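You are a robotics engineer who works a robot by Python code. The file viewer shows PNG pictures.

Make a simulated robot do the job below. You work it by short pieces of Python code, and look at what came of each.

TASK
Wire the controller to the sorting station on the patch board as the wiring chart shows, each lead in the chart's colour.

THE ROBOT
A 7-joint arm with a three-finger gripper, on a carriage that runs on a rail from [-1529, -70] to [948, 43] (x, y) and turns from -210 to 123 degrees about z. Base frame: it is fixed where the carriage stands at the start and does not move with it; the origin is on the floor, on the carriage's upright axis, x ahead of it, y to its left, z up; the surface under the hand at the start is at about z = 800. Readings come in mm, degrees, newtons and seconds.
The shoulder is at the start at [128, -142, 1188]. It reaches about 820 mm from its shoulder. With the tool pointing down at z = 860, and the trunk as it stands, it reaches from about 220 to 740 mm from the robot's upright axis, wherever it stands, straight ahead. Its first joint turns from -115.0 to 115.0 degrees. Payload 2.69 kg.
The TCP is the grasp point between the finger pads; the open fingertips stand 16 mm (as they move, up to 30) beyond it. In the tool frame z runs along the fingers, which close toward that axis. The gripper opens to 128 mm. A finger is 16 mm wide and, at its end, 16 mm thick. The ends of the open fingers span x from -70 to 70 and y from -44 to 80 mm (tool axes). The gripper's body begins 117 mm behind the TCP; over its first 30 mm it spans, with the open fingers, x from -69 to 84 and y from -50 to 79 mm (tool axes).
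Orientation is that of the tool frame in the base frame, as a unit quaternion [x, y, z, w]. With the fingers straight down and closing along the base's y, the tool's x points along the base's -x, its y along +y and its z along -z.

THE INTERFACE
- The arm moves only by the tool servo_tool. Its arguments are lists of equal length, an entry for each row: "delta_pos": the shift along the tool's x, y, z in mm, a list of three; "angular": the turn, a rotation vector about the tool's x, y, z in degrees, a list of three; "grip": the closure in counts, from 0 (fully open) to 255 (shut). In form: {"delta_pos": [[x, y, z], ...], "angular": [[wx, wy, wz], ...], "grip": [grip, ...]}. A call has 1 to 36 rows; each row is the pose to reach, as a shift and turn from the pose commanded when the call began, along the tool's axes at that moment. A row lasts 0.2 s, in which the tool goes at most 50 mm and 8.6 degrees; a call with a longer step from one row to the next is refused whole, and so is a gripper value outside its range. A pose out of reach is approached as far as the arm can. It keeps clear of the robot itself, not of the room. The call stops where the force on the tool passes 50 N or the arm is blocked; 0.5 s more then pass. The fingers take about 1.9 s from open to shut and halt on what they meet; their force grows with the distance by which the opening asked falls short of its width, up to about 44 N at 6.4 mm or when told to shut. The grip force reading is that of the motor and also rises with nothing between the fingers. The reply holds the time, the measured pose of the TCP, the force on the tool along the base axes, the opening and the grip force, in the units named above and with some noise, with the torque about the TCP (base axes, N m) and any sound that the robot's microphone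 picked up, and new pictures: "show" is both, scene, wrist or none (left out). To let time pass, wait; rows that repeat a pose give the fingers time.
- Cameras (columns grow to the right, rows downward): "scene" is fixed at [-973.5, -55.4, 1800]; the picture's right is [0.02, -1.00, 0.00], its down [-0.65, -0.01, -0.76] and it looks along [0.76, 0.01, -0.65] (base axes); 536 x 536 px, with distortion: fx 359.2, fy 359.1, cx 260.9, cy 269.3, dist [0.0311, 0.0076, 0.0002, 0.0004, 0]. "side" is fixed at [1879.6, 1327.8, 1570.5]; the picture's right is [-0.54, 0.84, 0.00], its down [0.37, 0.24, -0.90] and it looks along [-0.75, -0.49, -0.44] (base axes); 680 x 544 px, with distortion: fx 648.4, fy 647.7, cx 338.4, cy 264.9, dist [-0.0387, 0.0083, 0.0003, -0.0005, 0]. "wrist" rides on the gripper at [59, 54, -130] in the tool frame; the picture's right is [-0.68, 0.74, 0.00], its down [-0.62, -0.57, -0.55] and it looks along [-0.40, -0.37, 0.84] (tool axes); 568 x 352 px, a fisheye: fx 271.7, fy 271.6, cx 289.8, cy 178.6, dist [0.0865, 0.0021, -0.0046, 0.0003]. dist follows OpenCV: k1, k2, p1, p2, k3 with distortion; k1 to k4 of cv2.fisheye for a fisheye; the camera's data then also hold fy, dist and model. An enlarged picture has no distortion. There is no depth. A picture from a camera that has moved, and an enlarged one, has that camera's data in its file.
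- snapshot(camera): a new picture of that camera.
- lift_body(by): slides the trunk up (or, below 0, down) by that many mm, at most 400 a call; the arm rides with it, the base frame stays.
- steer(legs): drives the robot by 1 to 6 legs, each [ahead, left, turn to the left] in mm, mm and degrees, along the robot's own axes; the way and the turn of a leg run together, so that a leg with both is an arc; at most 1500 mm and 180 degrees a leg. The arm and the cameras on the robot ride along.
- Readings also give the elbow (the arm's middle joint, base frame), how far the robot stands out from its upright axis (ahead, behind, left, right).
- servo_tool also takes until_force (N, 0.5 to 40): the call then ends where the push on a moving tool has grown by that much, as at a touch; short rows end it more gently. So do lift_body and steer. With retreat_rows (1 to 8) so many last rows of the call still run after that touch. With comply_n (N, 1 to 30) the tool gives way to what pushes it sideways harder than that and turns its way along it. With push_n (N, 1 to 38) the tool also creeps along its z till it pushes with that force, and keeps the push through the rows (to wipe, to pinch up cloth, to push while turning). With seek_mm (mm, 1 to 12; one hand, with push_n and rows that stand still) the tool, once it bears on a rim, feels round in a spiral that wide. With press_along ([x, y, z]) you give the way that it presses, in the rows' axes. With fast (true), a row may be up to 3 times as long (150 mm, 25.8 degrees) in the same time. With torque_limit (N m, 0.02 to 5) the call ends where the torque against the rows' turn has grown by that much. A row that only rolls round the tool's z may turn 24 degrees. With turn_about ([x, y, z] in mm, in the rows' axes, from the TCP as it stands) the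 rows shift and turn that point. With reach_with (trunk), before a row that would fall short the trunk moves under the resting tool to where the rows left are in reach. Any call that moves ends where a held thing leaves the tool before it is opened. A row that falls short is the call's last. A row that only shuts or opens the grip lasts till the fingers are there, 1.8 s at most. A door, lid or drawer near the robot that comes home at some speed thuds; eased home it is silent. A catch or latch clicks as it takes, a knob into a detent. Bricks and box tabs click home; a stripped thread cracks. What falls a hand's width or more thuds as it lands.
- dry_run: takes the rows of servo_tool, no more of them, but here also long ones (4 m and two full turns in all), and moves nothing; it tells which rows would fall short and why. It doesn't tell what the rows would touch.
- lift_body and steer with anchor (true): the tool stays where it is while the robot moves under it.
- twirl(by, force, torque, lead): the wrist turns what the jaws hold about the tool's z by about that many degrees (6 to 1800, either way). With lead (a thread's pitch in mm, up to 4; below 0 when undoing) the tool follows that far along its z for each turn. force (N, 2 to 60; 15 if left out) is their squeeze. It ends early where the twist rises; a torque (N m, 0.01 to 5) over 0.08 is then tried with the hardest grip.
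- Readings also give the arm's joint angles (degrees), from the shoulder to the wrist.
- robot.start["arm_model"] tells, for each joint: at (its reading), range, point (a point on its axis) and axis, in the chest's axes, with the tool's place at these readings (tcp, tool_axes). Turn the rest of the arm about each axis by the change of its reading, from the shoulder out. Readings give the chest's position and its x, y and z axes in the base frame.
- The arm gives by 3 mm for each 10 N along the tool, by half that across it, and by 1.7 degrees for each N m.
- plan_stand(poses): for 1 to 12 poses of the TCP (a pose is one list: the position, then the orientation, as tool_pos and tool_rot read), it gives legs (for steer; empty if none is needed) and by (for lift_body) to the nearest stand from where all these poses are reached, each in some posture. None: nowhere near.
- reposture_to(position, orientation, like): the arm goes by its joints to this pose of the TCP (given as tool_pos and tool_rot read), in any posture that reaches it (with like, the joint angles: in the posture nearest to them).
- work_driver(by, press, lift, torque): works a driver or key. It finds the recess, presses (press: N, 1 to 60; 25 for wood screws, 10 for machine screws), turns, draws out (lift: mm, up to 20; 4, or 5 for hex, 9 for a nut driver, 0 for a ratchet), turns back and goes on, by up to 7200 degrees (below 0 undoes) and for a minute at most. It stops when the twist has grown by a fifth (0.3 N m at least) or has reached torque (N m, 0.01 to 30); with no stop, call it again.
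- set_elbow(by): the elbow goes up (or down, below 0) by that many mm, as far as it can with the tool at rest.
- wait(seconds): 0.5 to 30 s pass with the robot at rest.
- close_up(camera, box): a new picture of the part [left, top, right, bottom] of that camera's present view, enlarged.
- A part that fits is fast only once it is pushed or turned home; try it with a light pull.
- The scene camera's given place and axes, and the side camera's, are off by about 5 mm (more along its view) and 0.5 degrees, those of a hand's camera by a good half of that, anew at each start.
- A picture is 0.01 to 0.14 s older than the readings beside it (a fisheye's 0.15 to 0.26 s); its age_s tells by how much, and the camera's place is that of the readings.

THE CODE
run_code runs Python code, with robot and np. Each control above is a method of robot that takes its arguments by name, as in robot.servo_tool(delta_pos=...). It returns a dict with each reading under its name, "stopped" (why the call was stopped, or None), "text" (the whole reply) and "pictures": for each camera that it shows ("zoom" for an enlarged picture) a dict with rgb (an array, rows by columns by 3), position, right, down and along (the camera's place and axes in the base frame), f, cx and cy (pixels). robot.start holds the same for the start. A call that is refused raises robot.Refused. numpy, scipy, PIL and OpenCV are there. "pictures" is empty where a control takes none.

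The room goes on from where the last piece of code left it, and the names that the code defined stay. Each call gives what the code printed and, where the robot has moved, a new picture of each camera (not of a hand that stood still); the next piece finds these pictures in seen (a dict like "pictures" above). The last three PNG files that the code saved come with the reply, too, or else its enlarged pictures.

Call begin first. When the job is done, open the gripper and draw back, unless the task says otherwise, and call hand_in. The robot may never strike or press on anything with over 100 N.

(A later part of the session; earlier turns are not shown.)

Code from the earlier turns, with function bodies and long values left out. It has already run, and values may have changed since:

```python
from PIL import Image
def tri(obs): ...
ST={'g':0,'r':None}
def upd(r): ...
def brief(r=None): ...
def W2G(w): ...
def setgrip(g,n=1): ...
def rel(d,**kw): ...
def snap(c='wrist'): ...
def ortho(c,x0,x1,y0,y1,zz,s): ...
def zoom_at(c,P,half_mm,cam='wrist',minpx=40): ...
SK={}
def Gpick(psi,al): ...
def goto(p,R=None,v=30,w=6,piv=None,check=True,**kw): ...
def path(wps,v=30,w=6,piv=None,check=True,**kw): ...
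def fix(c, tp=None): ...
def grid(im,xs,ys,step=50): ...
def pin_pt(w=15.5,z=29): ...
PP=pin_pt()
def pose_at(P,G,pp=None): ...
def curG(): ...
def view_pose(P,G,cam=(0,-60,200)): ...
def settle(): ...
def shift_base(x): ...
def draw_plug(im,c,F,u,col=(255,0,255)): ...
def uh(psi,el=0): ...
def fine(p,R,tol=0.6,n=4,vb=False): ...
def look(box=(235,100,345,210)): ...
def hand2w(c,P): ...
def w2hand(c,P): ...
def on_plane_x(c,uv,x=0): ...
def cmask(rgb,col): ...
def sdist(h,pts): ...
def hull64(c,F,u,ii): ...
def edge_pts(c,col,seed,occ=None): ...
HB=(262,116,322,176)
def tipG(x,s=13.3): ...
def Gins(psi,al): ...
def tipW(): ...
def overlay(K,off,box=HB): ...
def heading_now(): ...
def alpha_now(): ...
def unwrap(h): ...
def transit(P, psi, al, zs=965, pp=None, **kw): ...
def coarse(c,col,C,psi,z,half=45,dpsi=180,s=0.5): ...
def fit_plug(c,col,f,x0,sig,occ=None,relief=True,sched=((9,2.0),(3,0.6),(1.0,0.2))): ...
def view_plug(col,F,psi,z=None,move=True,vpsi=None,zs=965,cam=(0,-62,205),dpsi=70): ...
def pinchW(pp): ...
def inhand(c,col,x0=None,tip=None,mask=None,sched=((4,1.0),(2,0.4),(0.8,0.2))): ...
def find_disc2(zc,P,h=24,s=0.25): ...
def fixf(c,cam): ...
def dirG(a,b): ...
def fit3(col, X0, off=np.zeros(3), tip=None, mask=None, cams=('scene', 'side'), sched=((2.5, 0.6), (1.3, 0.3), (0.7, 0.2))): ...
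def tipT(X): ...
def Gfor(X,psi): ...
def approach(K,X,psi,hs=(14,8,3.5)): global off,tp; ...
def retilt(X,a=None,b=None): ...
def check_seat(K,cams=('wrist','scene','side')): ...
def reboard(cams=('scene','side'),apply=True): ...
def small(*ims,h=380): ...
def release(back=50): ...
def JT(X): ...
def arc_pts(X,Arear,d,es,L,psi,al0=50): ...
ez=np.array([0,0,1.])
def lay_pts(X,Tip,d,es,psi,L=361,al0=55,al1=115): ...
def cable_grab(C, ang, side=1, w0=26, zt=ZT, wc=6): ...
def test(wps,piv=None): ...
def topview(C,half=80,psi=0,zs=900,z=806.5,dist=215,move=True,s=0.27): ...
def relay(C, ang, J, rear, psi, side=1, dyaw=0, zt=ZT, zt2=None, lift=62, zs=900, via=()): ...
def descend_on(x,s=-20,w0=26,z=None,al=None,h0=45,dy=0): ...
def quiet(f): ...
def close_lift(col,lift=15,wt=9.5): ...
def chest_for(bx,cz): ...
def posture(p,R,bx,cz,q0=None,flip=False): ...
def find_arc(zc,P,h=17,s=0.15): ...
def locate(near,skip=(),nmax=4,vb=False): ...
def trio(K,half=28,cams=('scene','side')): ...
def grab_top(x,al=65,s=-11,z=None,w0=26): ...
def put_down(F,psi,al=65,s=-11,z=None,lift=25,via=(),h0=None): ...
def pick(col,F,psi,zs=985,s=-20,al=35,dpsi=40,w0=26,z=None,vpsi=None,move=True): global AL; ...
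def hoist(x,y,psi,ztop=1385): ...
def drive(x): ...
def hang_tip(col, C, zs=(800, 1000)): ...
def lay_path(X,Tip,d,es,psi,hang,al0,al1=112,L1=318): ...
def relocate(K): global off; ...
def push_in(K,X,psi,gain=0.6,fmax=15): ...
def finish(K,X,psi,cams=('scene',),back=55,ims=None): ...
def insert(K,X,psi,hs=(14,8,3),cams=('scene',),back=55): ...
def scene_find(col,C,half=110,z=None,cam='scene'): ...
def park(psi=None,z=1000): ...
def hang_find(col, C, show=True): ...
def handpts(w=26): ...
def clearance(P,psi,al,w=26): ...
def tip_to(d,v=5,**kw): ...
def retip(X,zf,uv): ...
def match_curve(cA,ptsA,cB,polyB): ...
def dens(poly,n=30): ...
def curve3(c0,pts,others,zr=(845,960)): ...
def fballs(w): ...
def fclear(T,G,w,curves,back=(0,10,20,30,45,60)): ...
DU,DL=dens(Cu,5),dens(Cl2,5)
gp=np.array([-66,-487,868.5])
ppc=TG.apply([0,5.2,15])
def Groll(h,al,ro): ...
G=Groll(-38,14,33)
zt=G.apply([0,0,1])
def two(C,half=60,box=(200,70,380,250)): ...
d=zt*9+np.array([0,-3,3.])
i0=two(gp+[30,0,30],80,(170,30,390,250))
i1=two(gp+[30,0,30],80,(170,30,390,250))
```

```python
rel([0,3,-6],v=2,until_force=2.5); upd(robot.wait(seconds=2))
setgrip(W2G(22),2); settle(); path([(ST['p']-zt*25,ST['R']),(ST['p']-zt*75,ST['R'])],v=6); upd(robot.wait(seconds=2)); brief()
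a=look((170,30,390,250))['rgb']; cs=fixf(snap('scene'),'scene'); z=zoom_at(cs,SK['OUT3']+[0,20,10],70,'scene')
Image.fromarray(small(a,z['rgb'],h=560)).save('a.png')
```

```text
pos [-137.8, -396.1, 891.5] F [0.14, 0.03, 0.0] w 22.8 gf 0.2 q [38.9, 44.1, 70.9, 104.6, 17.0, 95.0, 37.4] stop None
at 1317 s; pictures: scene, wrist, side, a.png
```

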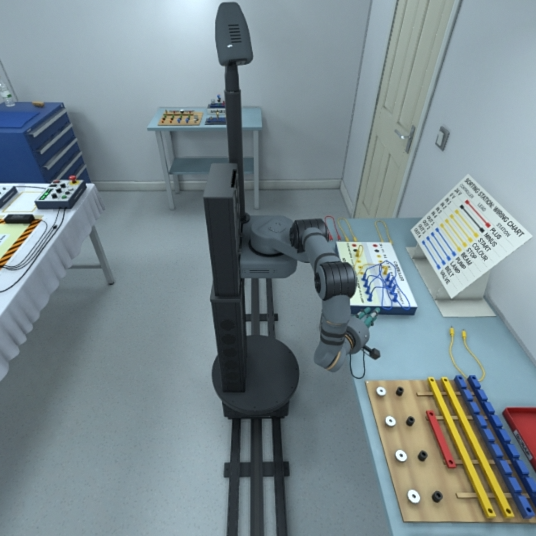

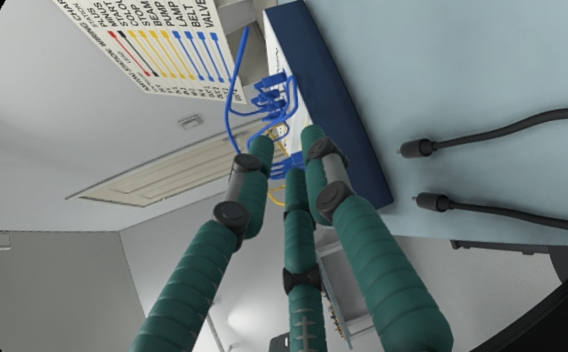

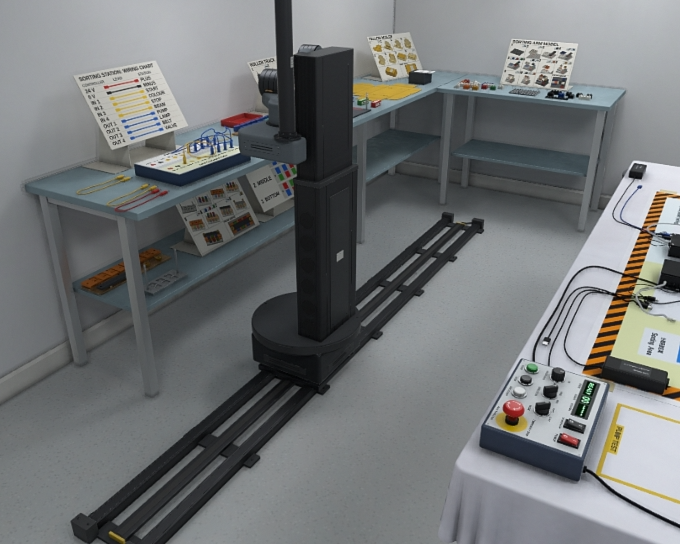

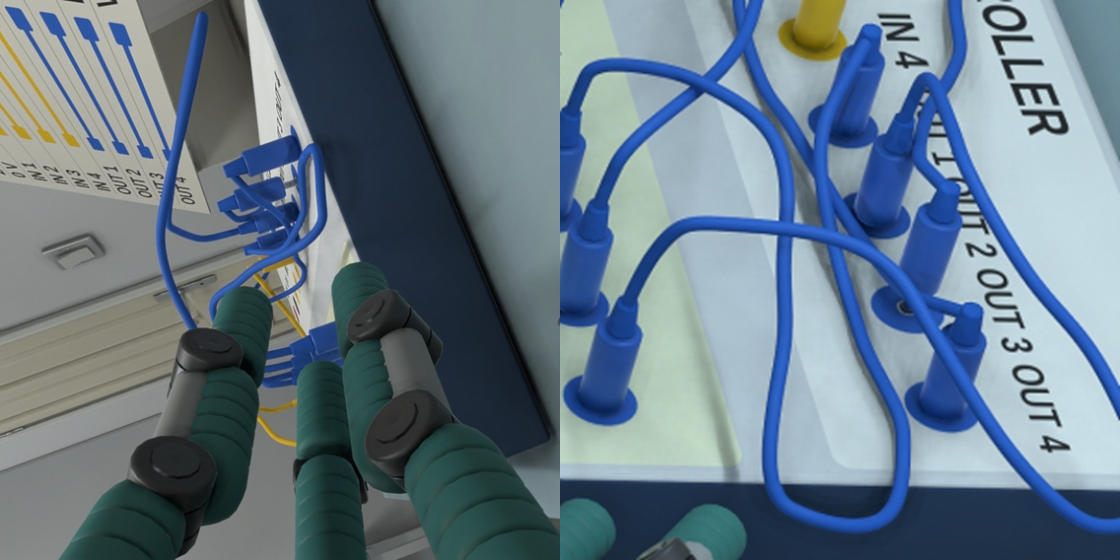

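```python
wp=[pose_at([-145,-410,935],Groll(-30,30,25)),pose_at([-150,-430,970],Groll(-10,50,10)),pose_at([-140,-450,995],Groll(25,70,0)),pose_at([-100,-480,1000],Groll(60,80,0)),pose_at([-60,-520,1005],Groll(100,85,0))]
path(wp,v=20,w=6,piv=PP); shift_base(-200); setgrip(W2G(26),1)
K='OUT3'; PSI=248; G=Gins(PSI,35); zt=G.apply([0,0,1]); pp=pin_pt(15.5); P=SK[K]+[0,0,26.5]
transit(P-zt*70,PSI,125,zs=1005,pp=pp); settle(); brief()
off,n=locate(K,vb=True); print(clearance(P,PSI,125))
im=check_seat(K,cams=('wrist','scene','side')); Image.fromarray(im).save('a.png')
```

```text
base [-206.3, -7.2, -88.8] None
pos [-9.0, -571.2, 949.6] F [0.44, -0.1, 0.12] w 26.3 gf 0.1 q [-2.2, -10.6, 66.2, 39.8, -26.1, 129.0, -161.0] stop None
loc [('OUT3', 0.9, np.float64(9.52)), ('OUT4', 0.7, np.float64(9.62)), ('OUT2', 0.8, np.float64(9.57)), ('OUT1', 0.6, np.float64(9.57))] [-0.78  0.58 -0.96] res 0.03
{'board': 6.2, 'plug': (4.3, 'OUT3'), 'chart': 62.8}
at 1338 s; pictures: scene, wrist, side, a.png
```

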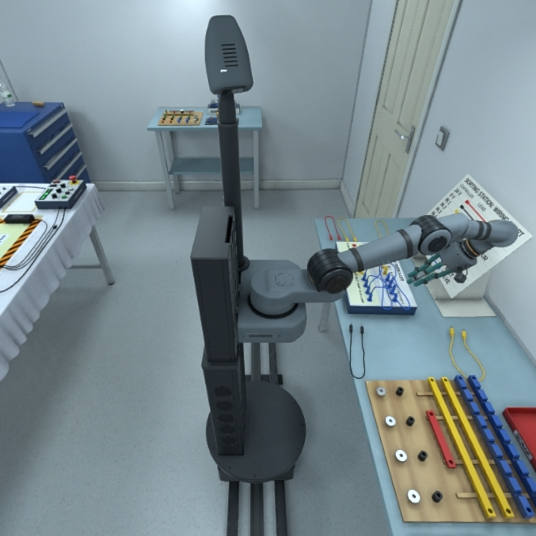

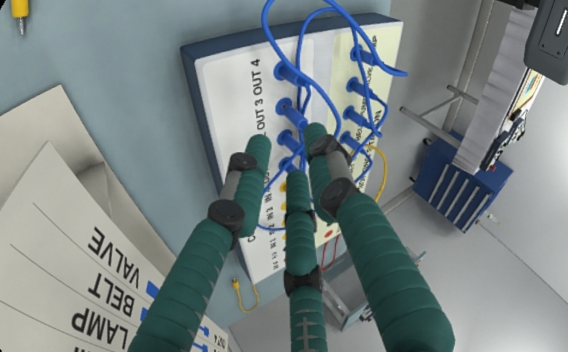

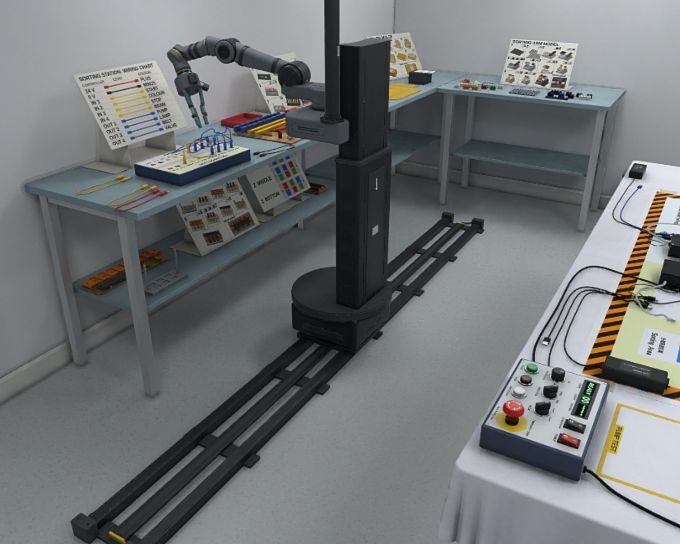

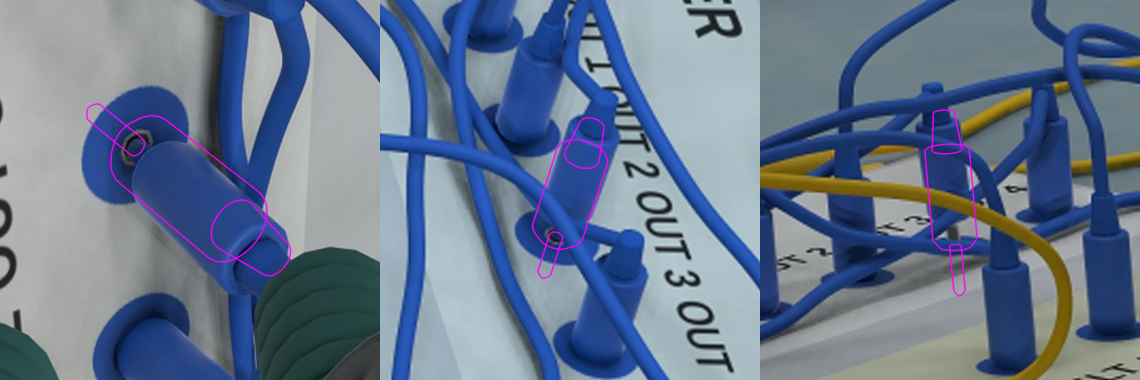

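```python
P=SK[K]+[-0.3,-0.8,27.0]
for b in (35,16,6,0):
    goto(*pose_at(P+off-zt*b,G,pp),v=5,until_force=4); settle(); o,n=locate(K,skip=[K])
    if n>=2: off=o
    print(b,pinchW(pp)-(P+off-zt*b),n,ST['r']['mean force'])
a=look(HB); im=a['rgb'].copy(); draw_plug(im,a,SK[K]+off+[0,0,7],-ez)
cs=fixf(snap('scene'),'scene'); z=zoom_at(cs,SK[K]+[0,0,20],45,'scene',minpx=20); cd=fixf(snap('side'),'side'); z2=zoom_at(cd,SK[K]+[0,0,20],45,'side',minpx=20)
Image.fromarray(small(im,z['rgb'],z2['rgb'],h=480)).save('a.png')
```

```text
35 [-1.43 -1.27  2.8 ] 4 [-0.06, 0.18, -0.07]
16 [-0.4   1.11 -0.91] 4 [0.26, -0.32, 0.0]
6 [ 0.46 -0.29  1.46] 4 [0.04, 0.16, -0.07]
0 [-0.77 -0.53 -1.41] 4 [-0.17, -0.1, -0.01]
at 1346 s; pictures: scene, wrist, side, a.png
```

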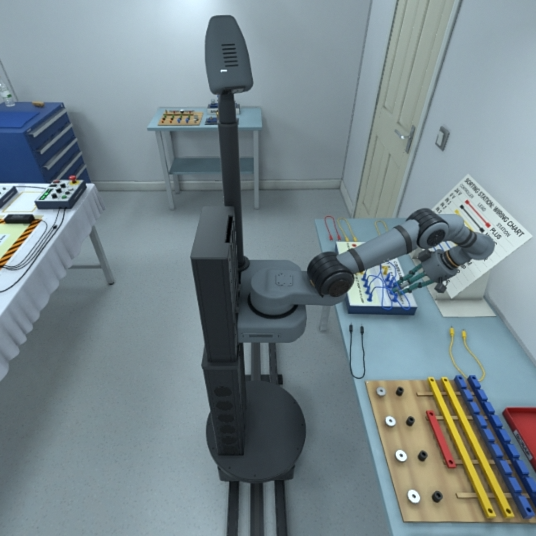

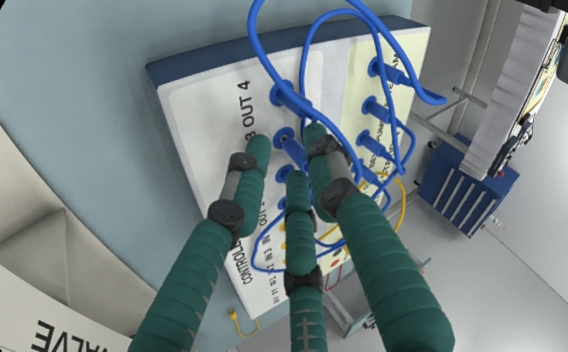

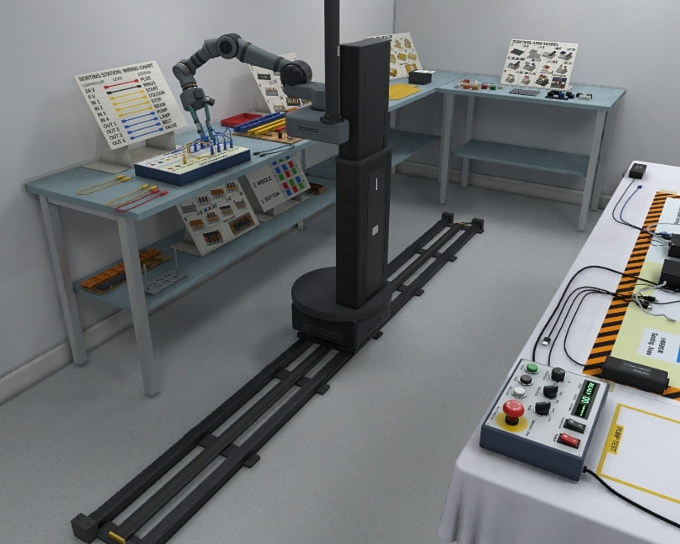

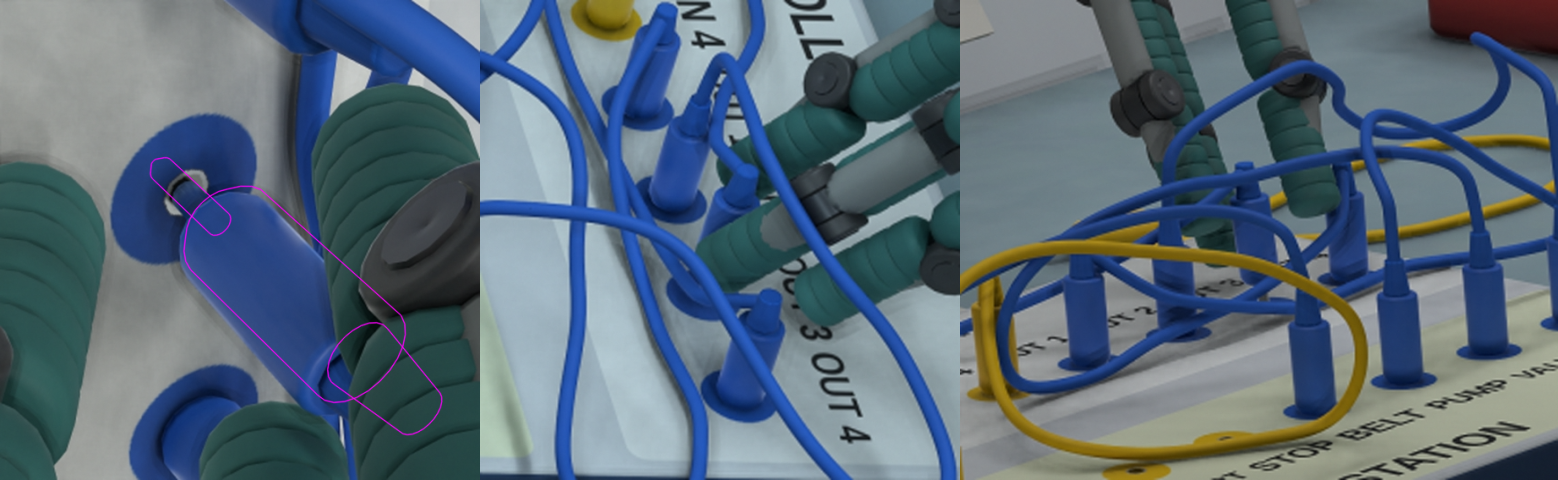

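```python
def pf(x):
    u=np.array([-np.tan(np.radians(x[1])),-np.tan(np.radians(x[2])),-1.]); u/=np.linalg.norm(u)
    return SK[K]+off+[x[3],x[4],0]-u*x[0],u
a=look(HB)
occ=np.zeros(a['rgb'].shape[:2],np.uint8)
best=None
for tx,ty in ((6,-4),(8,0),(4,-8)):
    x,e,p=fit_plug(a,'blue',pf,np.array([7,tx,ty,0,0.]),[2,10,10,0.3,0.3],sched=((2,0.6),(1.0,0.3),(0.6,0.2)))
    print(x,e,len(p))
    if best is None or len(p)>len(best[2]): best=(x,e,p)
x,e,p=best; im=a['rgb'].copy(); draw_plug(im,a,*pf(x))
for q in p.astype(int): im[q[1],q[0]]=(255,255,0)
ims=[im]
for cam in ('scene','side'):
    c=fixf(snap(cam),cam); z=fixf(zoom_at(c,SK[K]+[0,0,20],45,cam,minpx=20),cam); i=z['rgb'].copy(); F,u=pf(x); draw_plug(i,z,F-off,u); ims.append(i)
Image.fromarray(small(*ims,h=480)).save('a.png')
F,u=pf(x); print('axis at 20 in the hand frame',w2hand(a,F-20*u),'dir',curG().inv().apply(u))
```

```text
[ 4.6  13.74  3.25 -0.05  0.09] 0.18754256474370495 145
[ 5.9   8.53  0.42 -0.03  0.05] 0.19743749353421516 145
[ 5.31  7.95  0.08 -0.03  0.05] 0.198997583742517 144
axis at 20 in the hand frame [  5.36 -11.15  33.33] dir [-0.2   0.67  0.72]
at 1346 s; pictures: a.png
```

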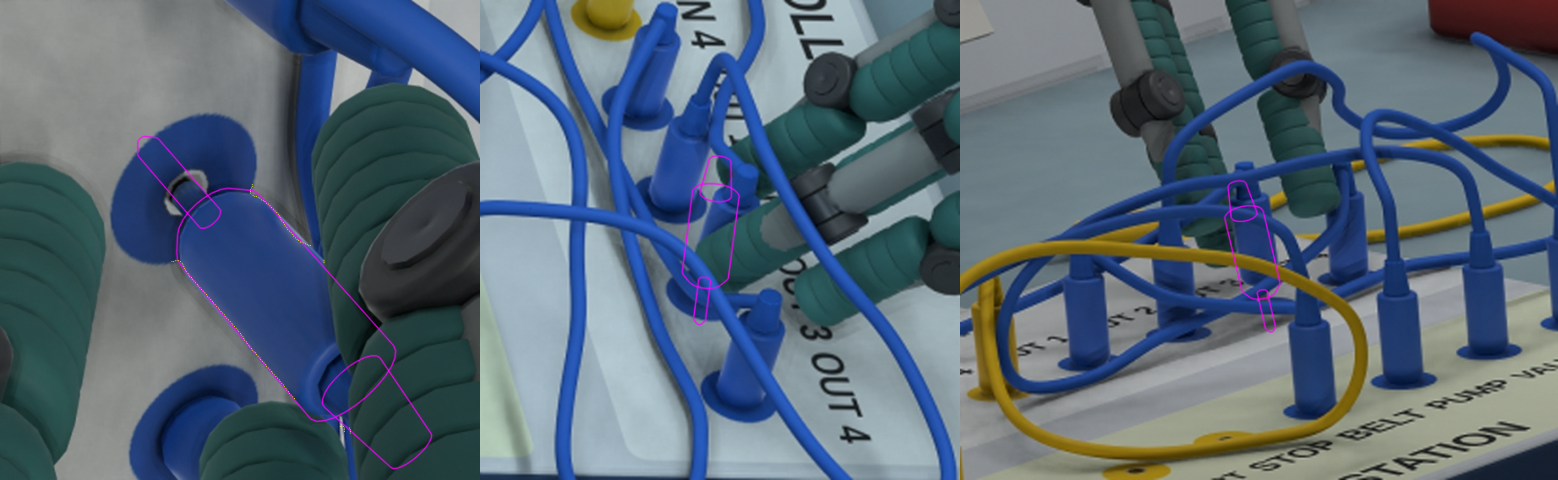

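```python
V=[]
for cam in ('scene','side'):
    c=fixf(snap(cam),cam); V.append(fixf(zoom_at(c,SK[K]+[0,0,20],45,cam,minpx=20),cam))
s0=V[0]['rgb'].shape[0]/480; s1=V[1]['rgb'].shape[0]/480
T,e=tri([(V[0],np.array([264,174])*s0),(V[1],np.array([284,165])*s1)]); print('OUT3 top',T-SK[K],e)
T4,e=tri([(V[0],np.array([289,297])*s0),(V[1],np.array([385,160])*s1)]); print('OUT4 top',T4-SK['OUT4'],e)
ims=[]
for x in ([7.5,2,-3.5,0,0],):
    im=a['rgb'].copy(); draw_plug(im,a,*pf(x)); ims.append(im)
    for z in V: i=z['rgb'].copy(); F,u=pf(x); draw_plug(i,z,F-off,u); ims.append(i)
Image.fromarray(small(*ims,h=480)).save('a.png')
```

```text
OUT3 top [ 1.55 -1.55 42.69] [0.5, 0.5]
OUT4 top [-1.13  1.01 36.34] [0.11, 0.11]
at 1346 s; pictures: a.png
```

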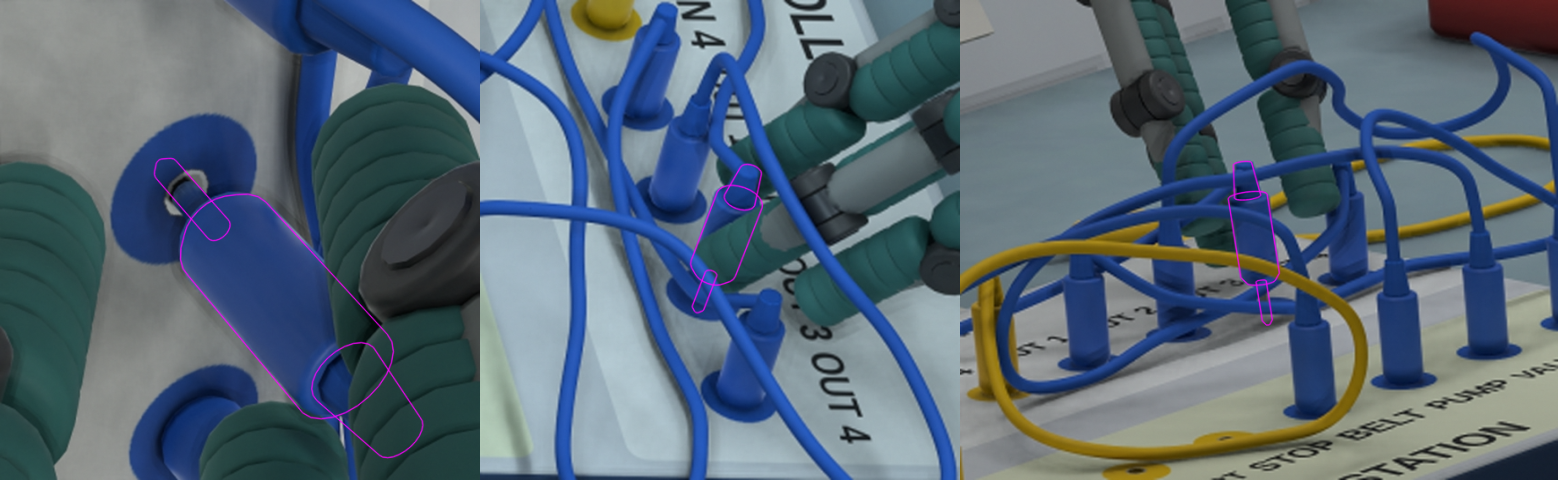

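```python
rel([1.2,0,0.5],v=1); settle(); o,n=locate(K,skip=[K]); off=o if n>=2 else off; print(pinchW(pp)-SK[K]-off)
setgrip(W2G(19.5),2); setgrip(W2G(12.5),2); settle(); brief(); setgrip(W2G(9.5),2); settle(); brief()
if ST['r']['grip_width']>14:
    z0=(pinchW(pp)-SK[K]-off)[2]
    r=quiet(lambda:rel([0,0,-14],v=1.0,until_force=15)); settle(); o,n=locate(K,skip=[K]); off=o if n>=1 else off
    print('stopped',bool(r['stopped']),z0,pinchW(pp)-SK[K]-off); brief()
Image.fromarray(check_seat(K)).save('a.png')
```

```text
[-0.17 -0.57 26.88]
pos [4.1, -536.5, 895.3] F [-0.02, -0.22, -0.01] w 15.9 gf 12.0 q [2.8, -19.7, 61.9, 63.1, -9.0, 100.4, -149.0] stop None
pos [4.1, -536.5, 895.3] F [-0.21, 0.0, -0.12] w 15.7 gf 28.3 q [2.8, -19.7, 61.9, 63.1, -9.0, 100.4, -149.0] stop None
stopped True 26.96652080838384 [ 0.49  0.45 19.39]
pos [4.4, -534.6, 888.2] F [0.03, 2.48, 2.92] w 16.0 gf 28.4 q [2.4, -19.2, 63.6, 61.9, -9.1, 100.6, -149.1] stop None
at 1355 s; pictures: scene, wrist, side, a.png
```

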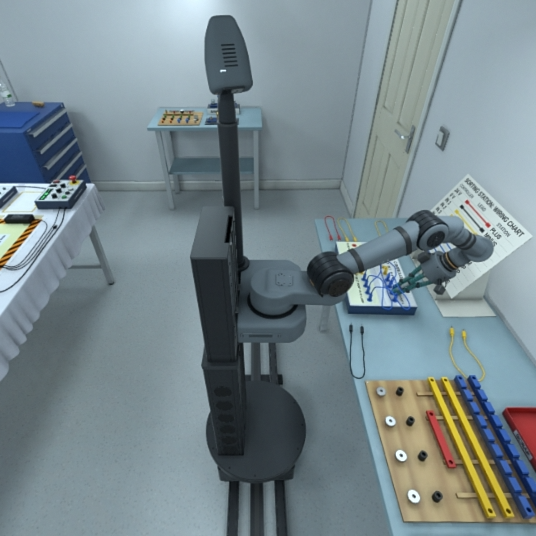

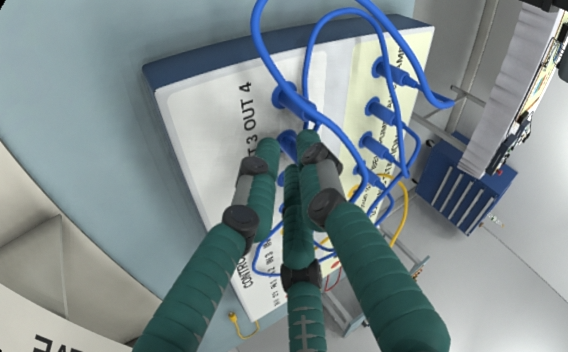

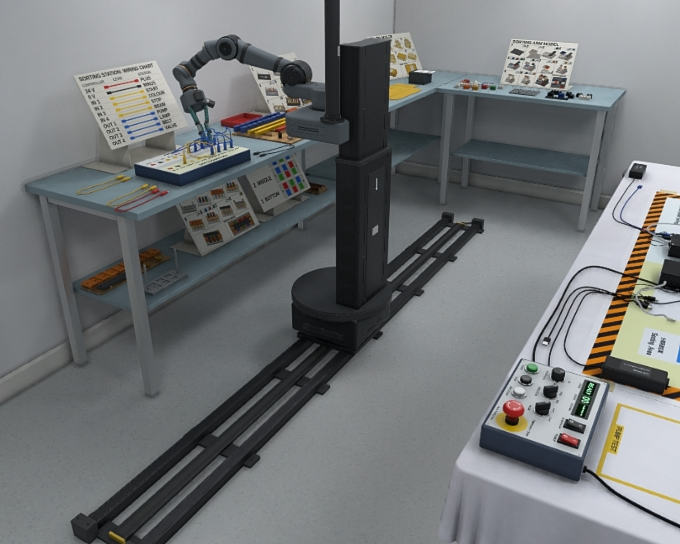

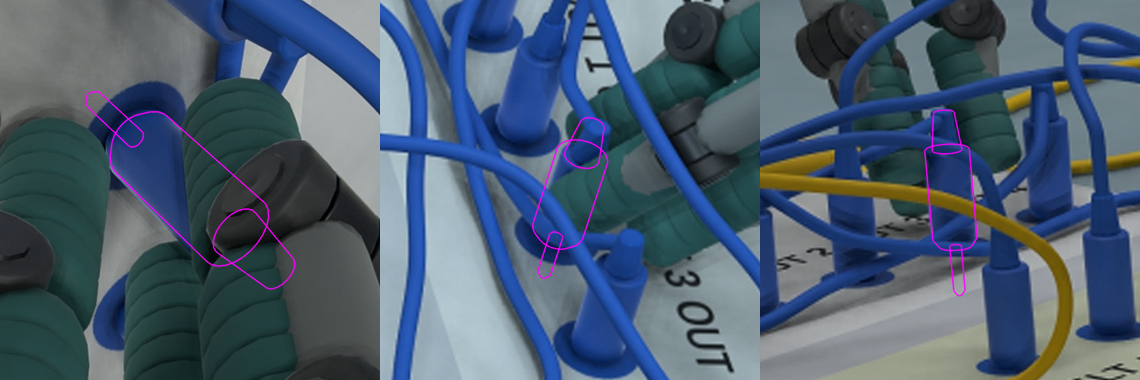

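```python
release(70); brief()
im=check_seat(K); Image.fromarray(im).save('a.png')
```

```text
pos [-9.5, -572.1, 955.7] F [0.06, 0.41, 0.48] w 26.5 gf 0.2 q [-2.1, -10.6, 65.5, 40.0, -26.4, 129.8, -161.1] stop None
at 1360 s; pictures: scene, wrist, side, a.png
```

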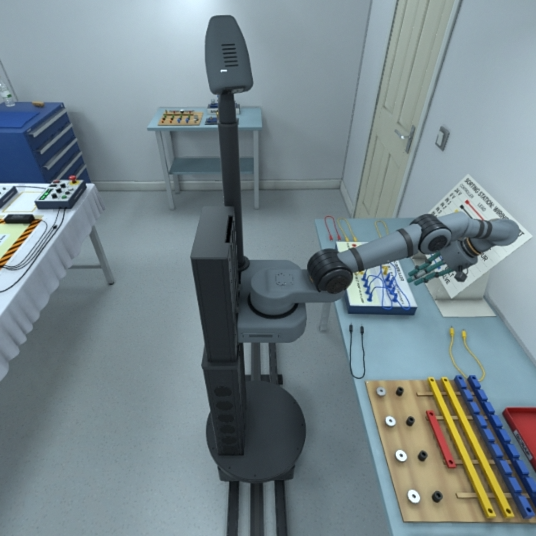

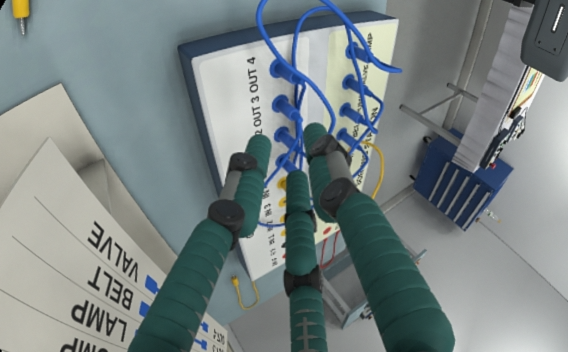

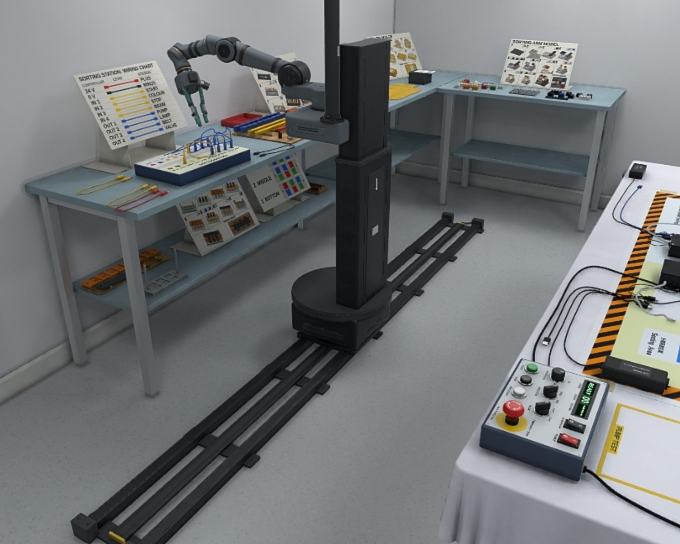

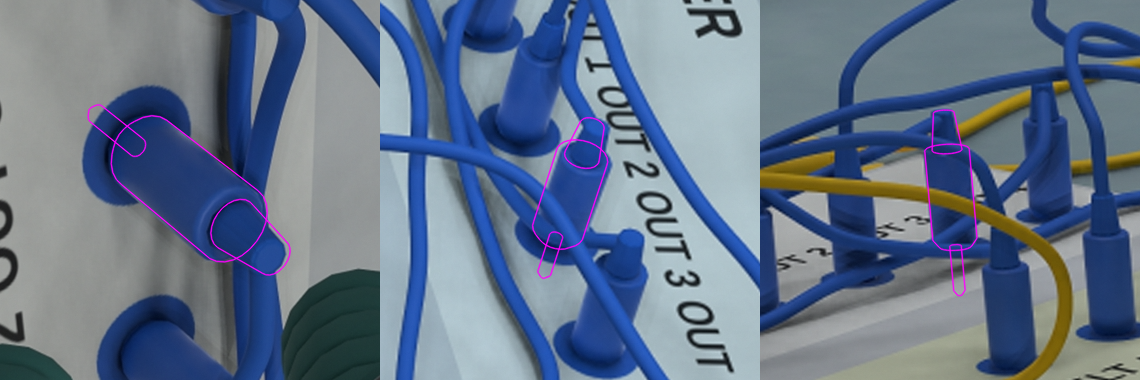

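```python
transit([20,-500,1010],150,85,zs=1010); drive(100)
C=np.array([170,-470,860.])
views=[]
for psi,CC in ((90,C),(170,C),(10,C)):
    p,R=view_pose(CC,Gpick(psi,82),(0,-80,265)); transit(p+R.apply(PP),psi,82,zs=1000); settle(); brief()
    c=fix(zoom_at(fix(snap()),CC,150)); views.append(c); print(c['position'])
cs=fixf(snap('scene'),'scene'); cS=fixf(zoom_at(cs,C,150,'scene'),'scene'); cd=fixf(snap('side'),'side'); cD=fixf(zoom_at(cd,C+[0,0,20],150,'side'),'side')
Image.fromarray(np.hstack([v['rgb'] for v in views[:2]])).save('a.png'); Image.fromarray(views[2]['rgb']).save('b.png'); Image.fromarray(cD['rgb']).save('c.png')
print([v['rgb'].shape for v in views+[cS,cD]])
```

```text
base [104.8, 3.0, -89.0] None
pos [163.9, -490.4, 989.7] F [-0.15, 0.12, 0.08] w 26.5 gf 0.1 q [-2.0, -5.4, 17.2, 112.5, -17.0, 68.0, 18.9] stop None
[ 244.18 -481.98 1125.43]
pos [188.3, -480.6, 991.1] F [0.21, -0.26, -0.02] w 26.5 gf 0.0 q [0.5, -22.8, 13.9, 117.5, -25.4, 62.7, -37.9] stop None
[ 195.65 -399.75 1126.55]
pos [149.1, -467.2, 993.7] F [-0.25, 0.74, 0.44] w 26.5 gf 0.2 q [-9.1, 15.7, 7.5, 126.2, -4.5, 56.9, 81.8] stop None
[ 170.78 -544.91 1129.45]
[(568, 568, 3), (568, 568, 3), (568, 568, 3), (536, 536, 3), (545, 680, 3)]
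at 1384 s; pictures: scene, wrist, side, a.png, b.png, c.png
```

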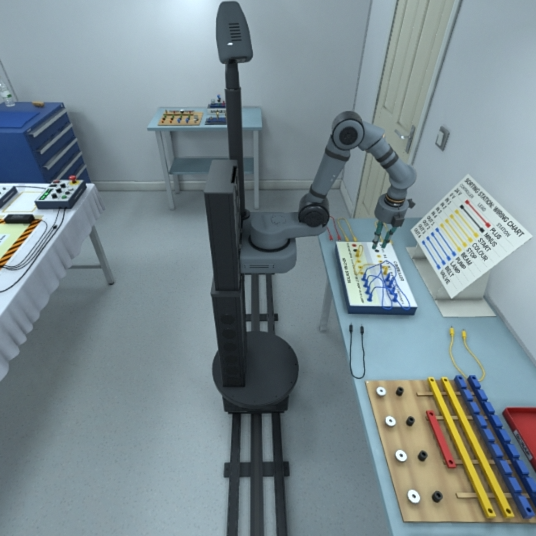

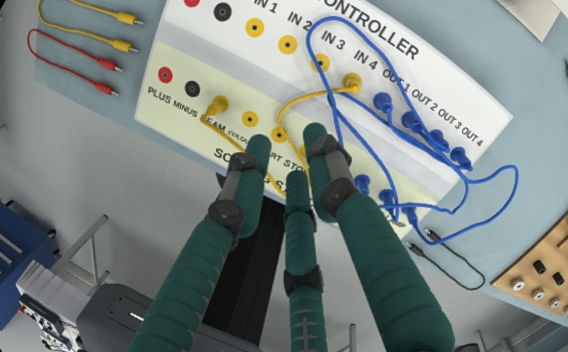

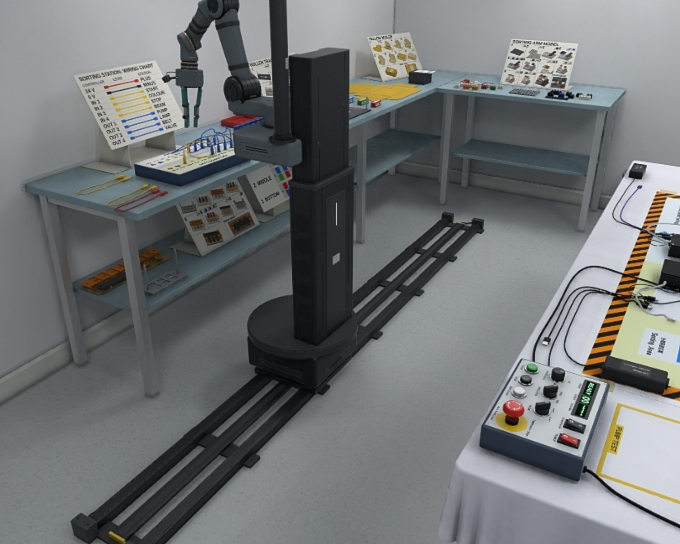

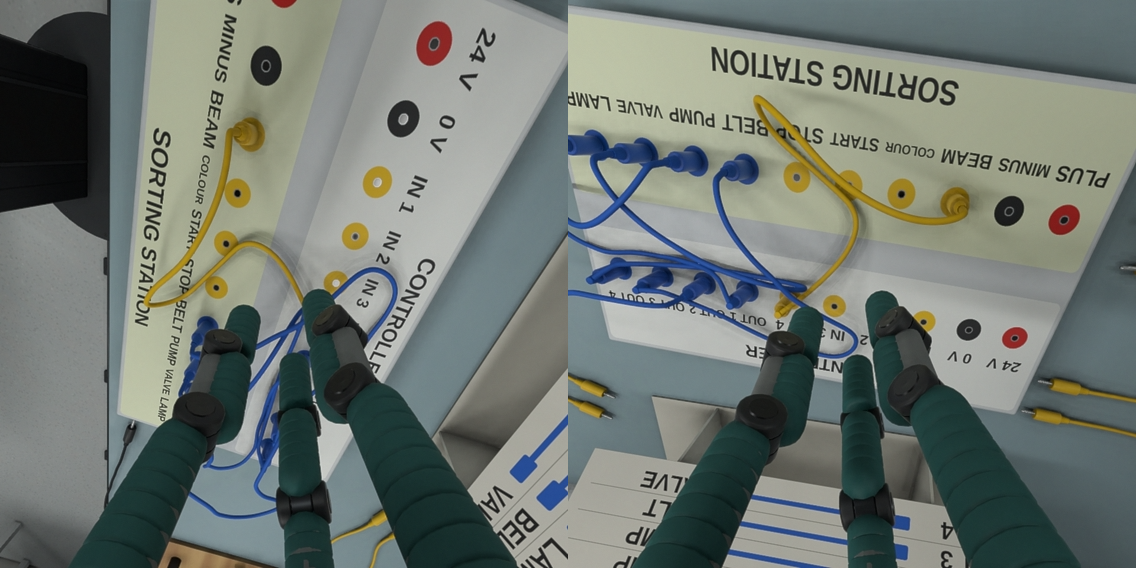

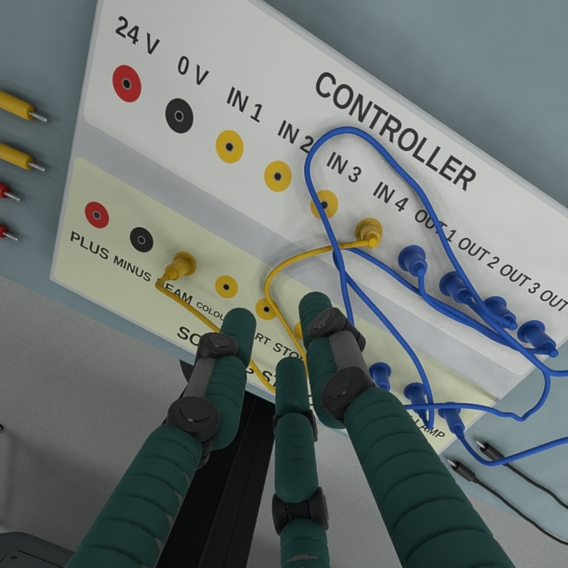

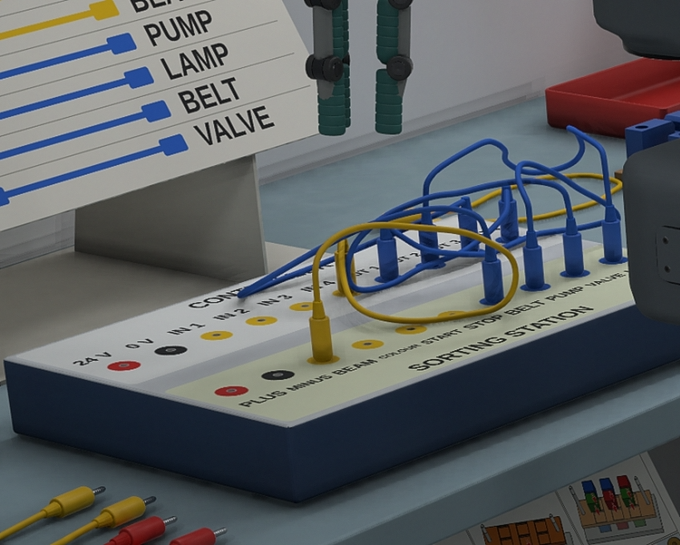

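```python
y0=[(236,130),(228,140),(226,175),(213,215),(190,255),(165,282),(147,300),(158,303),(185,291),(212,265),(238,246),(262,247),(285,270),(300,298)]
yD=[(318,290),(318,262),(335,238),(375,227),(420,228),(470,237),(505,255),(517,280),(505,305),(470,317),(420,320),(375,314),(350,290),(340,265),(342,243)]
Ya=curve3(views[1],[(385,220),(360,220),(325,212),(285,190),(250,160),(215,122),(195,100)],[(views[0],y0[:8]),(cD,yD[:9])])
Yb=curve3(views[1],[(197,122),(225,153),(260,180),(283,205),(289,228),(278,255),(255,280),(232,298)],[(views[0],y0[6:]),(cD,yD[7:])])
b1=[(152,175),(150,200),(165,235),(195,270),(235,295),(280,325),(288,345),(272,356),(250,355),(200,335),(140,315),(70,298)]
b0=[(240,365),(255,350),(280,330),(310,308),(340,285),(365,271),(385,272),(394,288),(385,315),(368,335),(340,370),(300,410)]
Ba=curve3(views[2],[(352,320),(343,275),(330,235),(313,195),(308,165),(322,138)],[(views[1],b1[:8]),(views[0],b0[:8])])
Bb=curve3(views[2],[(348,130),(375,145),(405,175),(430,205),(450,255),(470,290)],[(views[1],b1[6:])])
for k in ('IN1','IN2','IN3','IN4','BEAM','COLOUR','START','STOP','BELT'): print(k,SK[k])
Image.fromarray(cS['rgb']).save('a.png')
```

```text
(385, 220) [ 228.3 -427.6  908.5] 2.9
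(360, 220) [ 214.4 -428.8  914.5] 1.7
(325, 212) [ 195.  -427.2  917.5] 1.4
(285, 190) [ 172.2 -419.7  917. ] 1.0
(250, 160) [ 151.3 -408.7  912. ] 1.1
(215, 122) [ 129.2 -394.1  903. ] 0.5
(195, 100) [ 108.  -384.   873.5] 0.8
(197, 122) [ 105.2 -394.4  861.5] 6.0
(225, 153) [ 121.4 -409.3  851.5] 5.9
(260, 180) [ 147.2 -422.1  853.5] 2.2
(283, 205) [ 165.5 -434.8  857.5] 1.1
(289, 228) [ 172.2 -448.   863.5] 0.8
(278, 255) [ 167.5 -466.1  869. ] 1.2
(255, 280) [ 153.4 -485.8  872.5] 1.5
(232, 298) [ 140.1 -497.6  885. ] 21.3
(352, 320) [ 111.9 -470.   903.5] 2.2
(343, 275) [ 130.2 -488.1  886.5] 1.9
(330, 235) [ 150.  -503.4  874.5] 1.3
(313, 195) [ 172.  -518.2  868.5] 0.7
(308, 165) [ 183.4 -531.3  868.5] 1.7
(322, 138) [ 184.  -547.8  848.5] 4.0
(348, 130) [ 171.6 -559.1  849.5] 0.1
(375, 145) [ 152.3 -560.   854. ] 0.2
(405, 175) [ 125.4 -555.3  851. ] 0.8
(430, 205) [ 100.5 -548.7  853. ] 0.3
(450, 255) [  76.3 -530.9  876. ] 0.2
(470, 290) [  56.3 -520.7  889.5] 0.4
IN1 [ 235.22 -513.94  850.  ]
IN2 [ 198.22 -513.9   850.  ]
IN3 [ 161.22 -513.87  850.  ]
IN4 [ 124.22 -513.84  850.  ]
BEAM [ 235.3  -423.94  850.  ]
COLOUR [ 198.3 -423.9  850. ]
START [ 161.3  -423.87  850.  ]
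STOP [ 124.3  -423.84  850.  ]
BELT [  87.3  -423.81  850.  ]
at 1384 s; pictures: a.png
```

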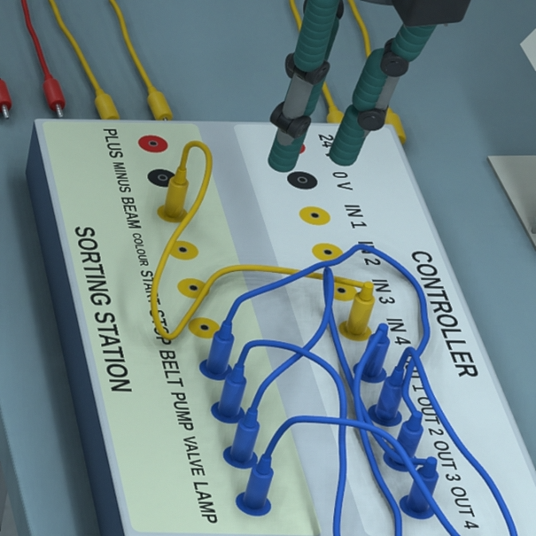

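```python
CB=np.array([172,-558.5,850.])
transit(CB+[0,0,95],110,90,zs=1000); settle()
o,n=locate('IN3'); print(o,n)
zz=fix(zoom_at(fix(snap()),CB,60)); im=grid(*ortho(zz,CB[0]-60,CB[0]+60,CB[1]-50,CB[1]+70,852,0.25),step=20)
pp=cable_grab(CB+o*[1,1,0],20,1,zt=850,wc=5)
i1=look((200,70,380,250))['rgb']
rel([0,0,20],v=4); settle(); brief(); i2=look((200,70,380,250))['rgb']
Image.fromarray(small(im,i1,i2,h=450)).save('a.png')
```

```text
[-0.16 -0.83 -0.4 ] 4
STOPPED stopped in row 9: the force on the tool changed by as much as was asked; the commanded pose now lies on the row's line, as far along as the tool got
touch [-0.82 -0.85  1.02]
pos [172.2, -563.1, 880.5] F [0.18, 0.03, 0.15] w 6.6 gf 5.7 q [-1.7, -6.9, 36.7, 110.1, -10.5, 38.8, 10.2] stop None
pos [171.9, -565.3, 898.8] F [-0.05, -0.31, -0.19] w 6.6 gf 5.8 q [-1.6, -7.0, 34.2, 108.9, -11.6, 43.0, 9.0] stop None
at 1403 s; pictures: scene, wrist, side, a.png
```

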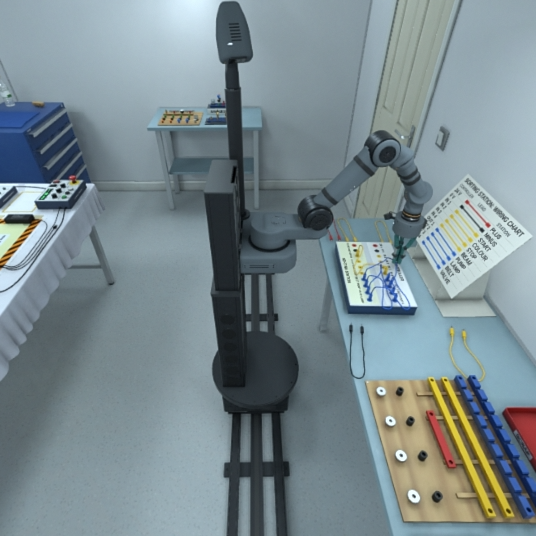

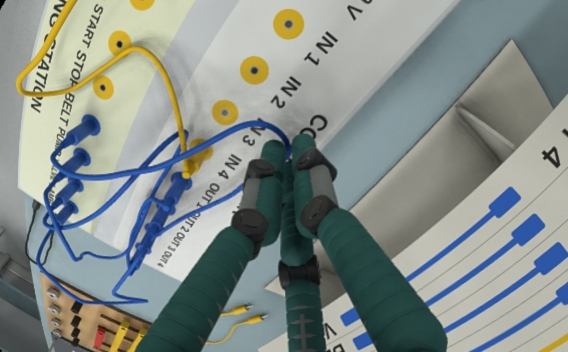

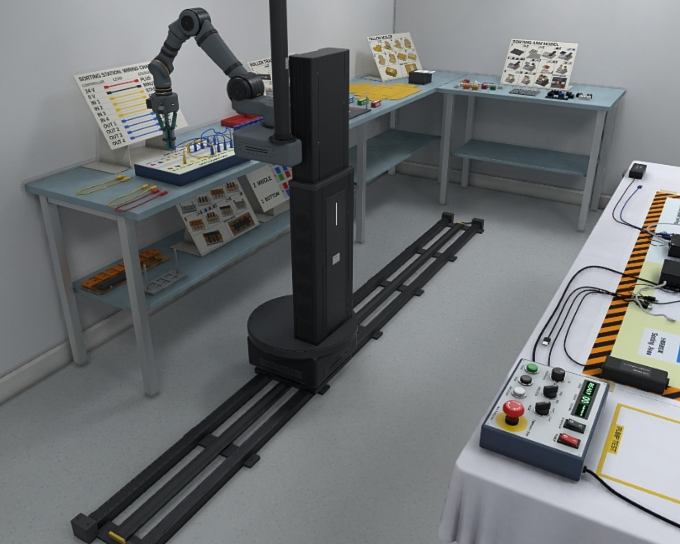

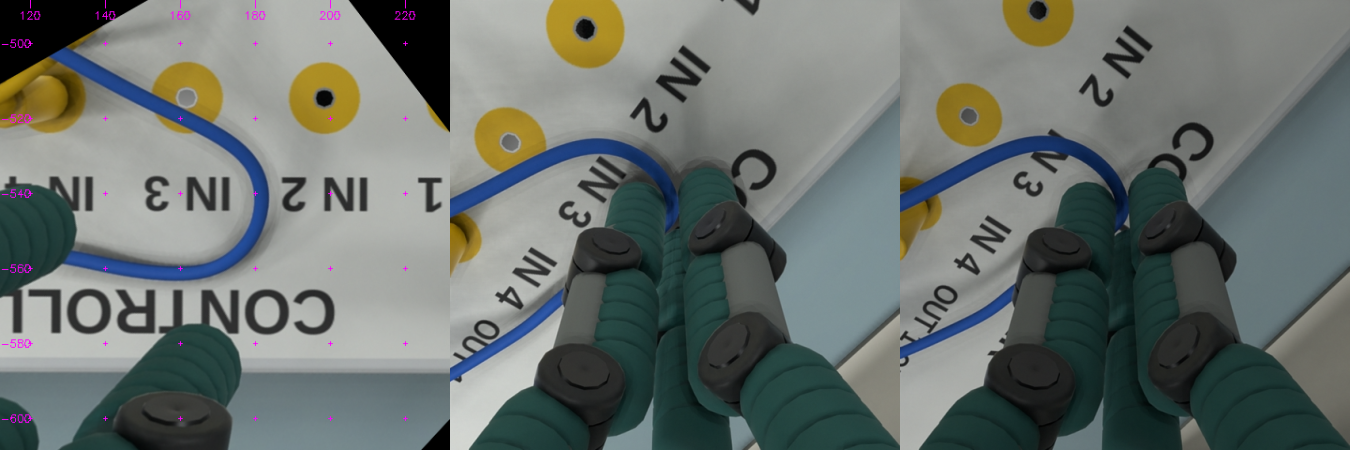

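```python
wp=[pose_at([165,-562,925],Gpick(110,90),pp),pose_at([120,-585,930],Gpick(92,90),pp),pose_at([78,-600,925],Gpick(75,90),pp)]
r=path(wp,v=5,piv=PP,until_force=2.5); settle(); brief(); i0=snap()['rgb']
if not r['stopped']:
    r=path([pose_at([76,-604,885],Gpick(75,90),pp),pose_at([76,-606,852],Gpick(75,90),pp)],v=4,piv=PP,until_force=2.5); settle(); brief()
i1=snap()['rgb']; cs=fixf(snap('scene'),'scene'); z=zoom_at(cs,[100,-510,860],120,'scene')
Image.fromarray(small(i0,i1,z['rgb'],h=400)).save('a.png')
```

```text
pos [77.2, -602.3, 954.8] F [-0.22, -0.15, 0.07] w 6.6 gf 5.4 q [2.9, 1.9, 33.0, 94.3, -16.6, 61.9, 24.3] stop None
pos [76.2, -608.4, 882.3] F [0.11, 0.46, 0.21] w 6.6 gf 6.1 q [2.1, 3.1, 41.9, 97.5, -12.0, 47.0, 28.8] stop None
at 1416 s; pictures: scene, wrist, side, a.png
```

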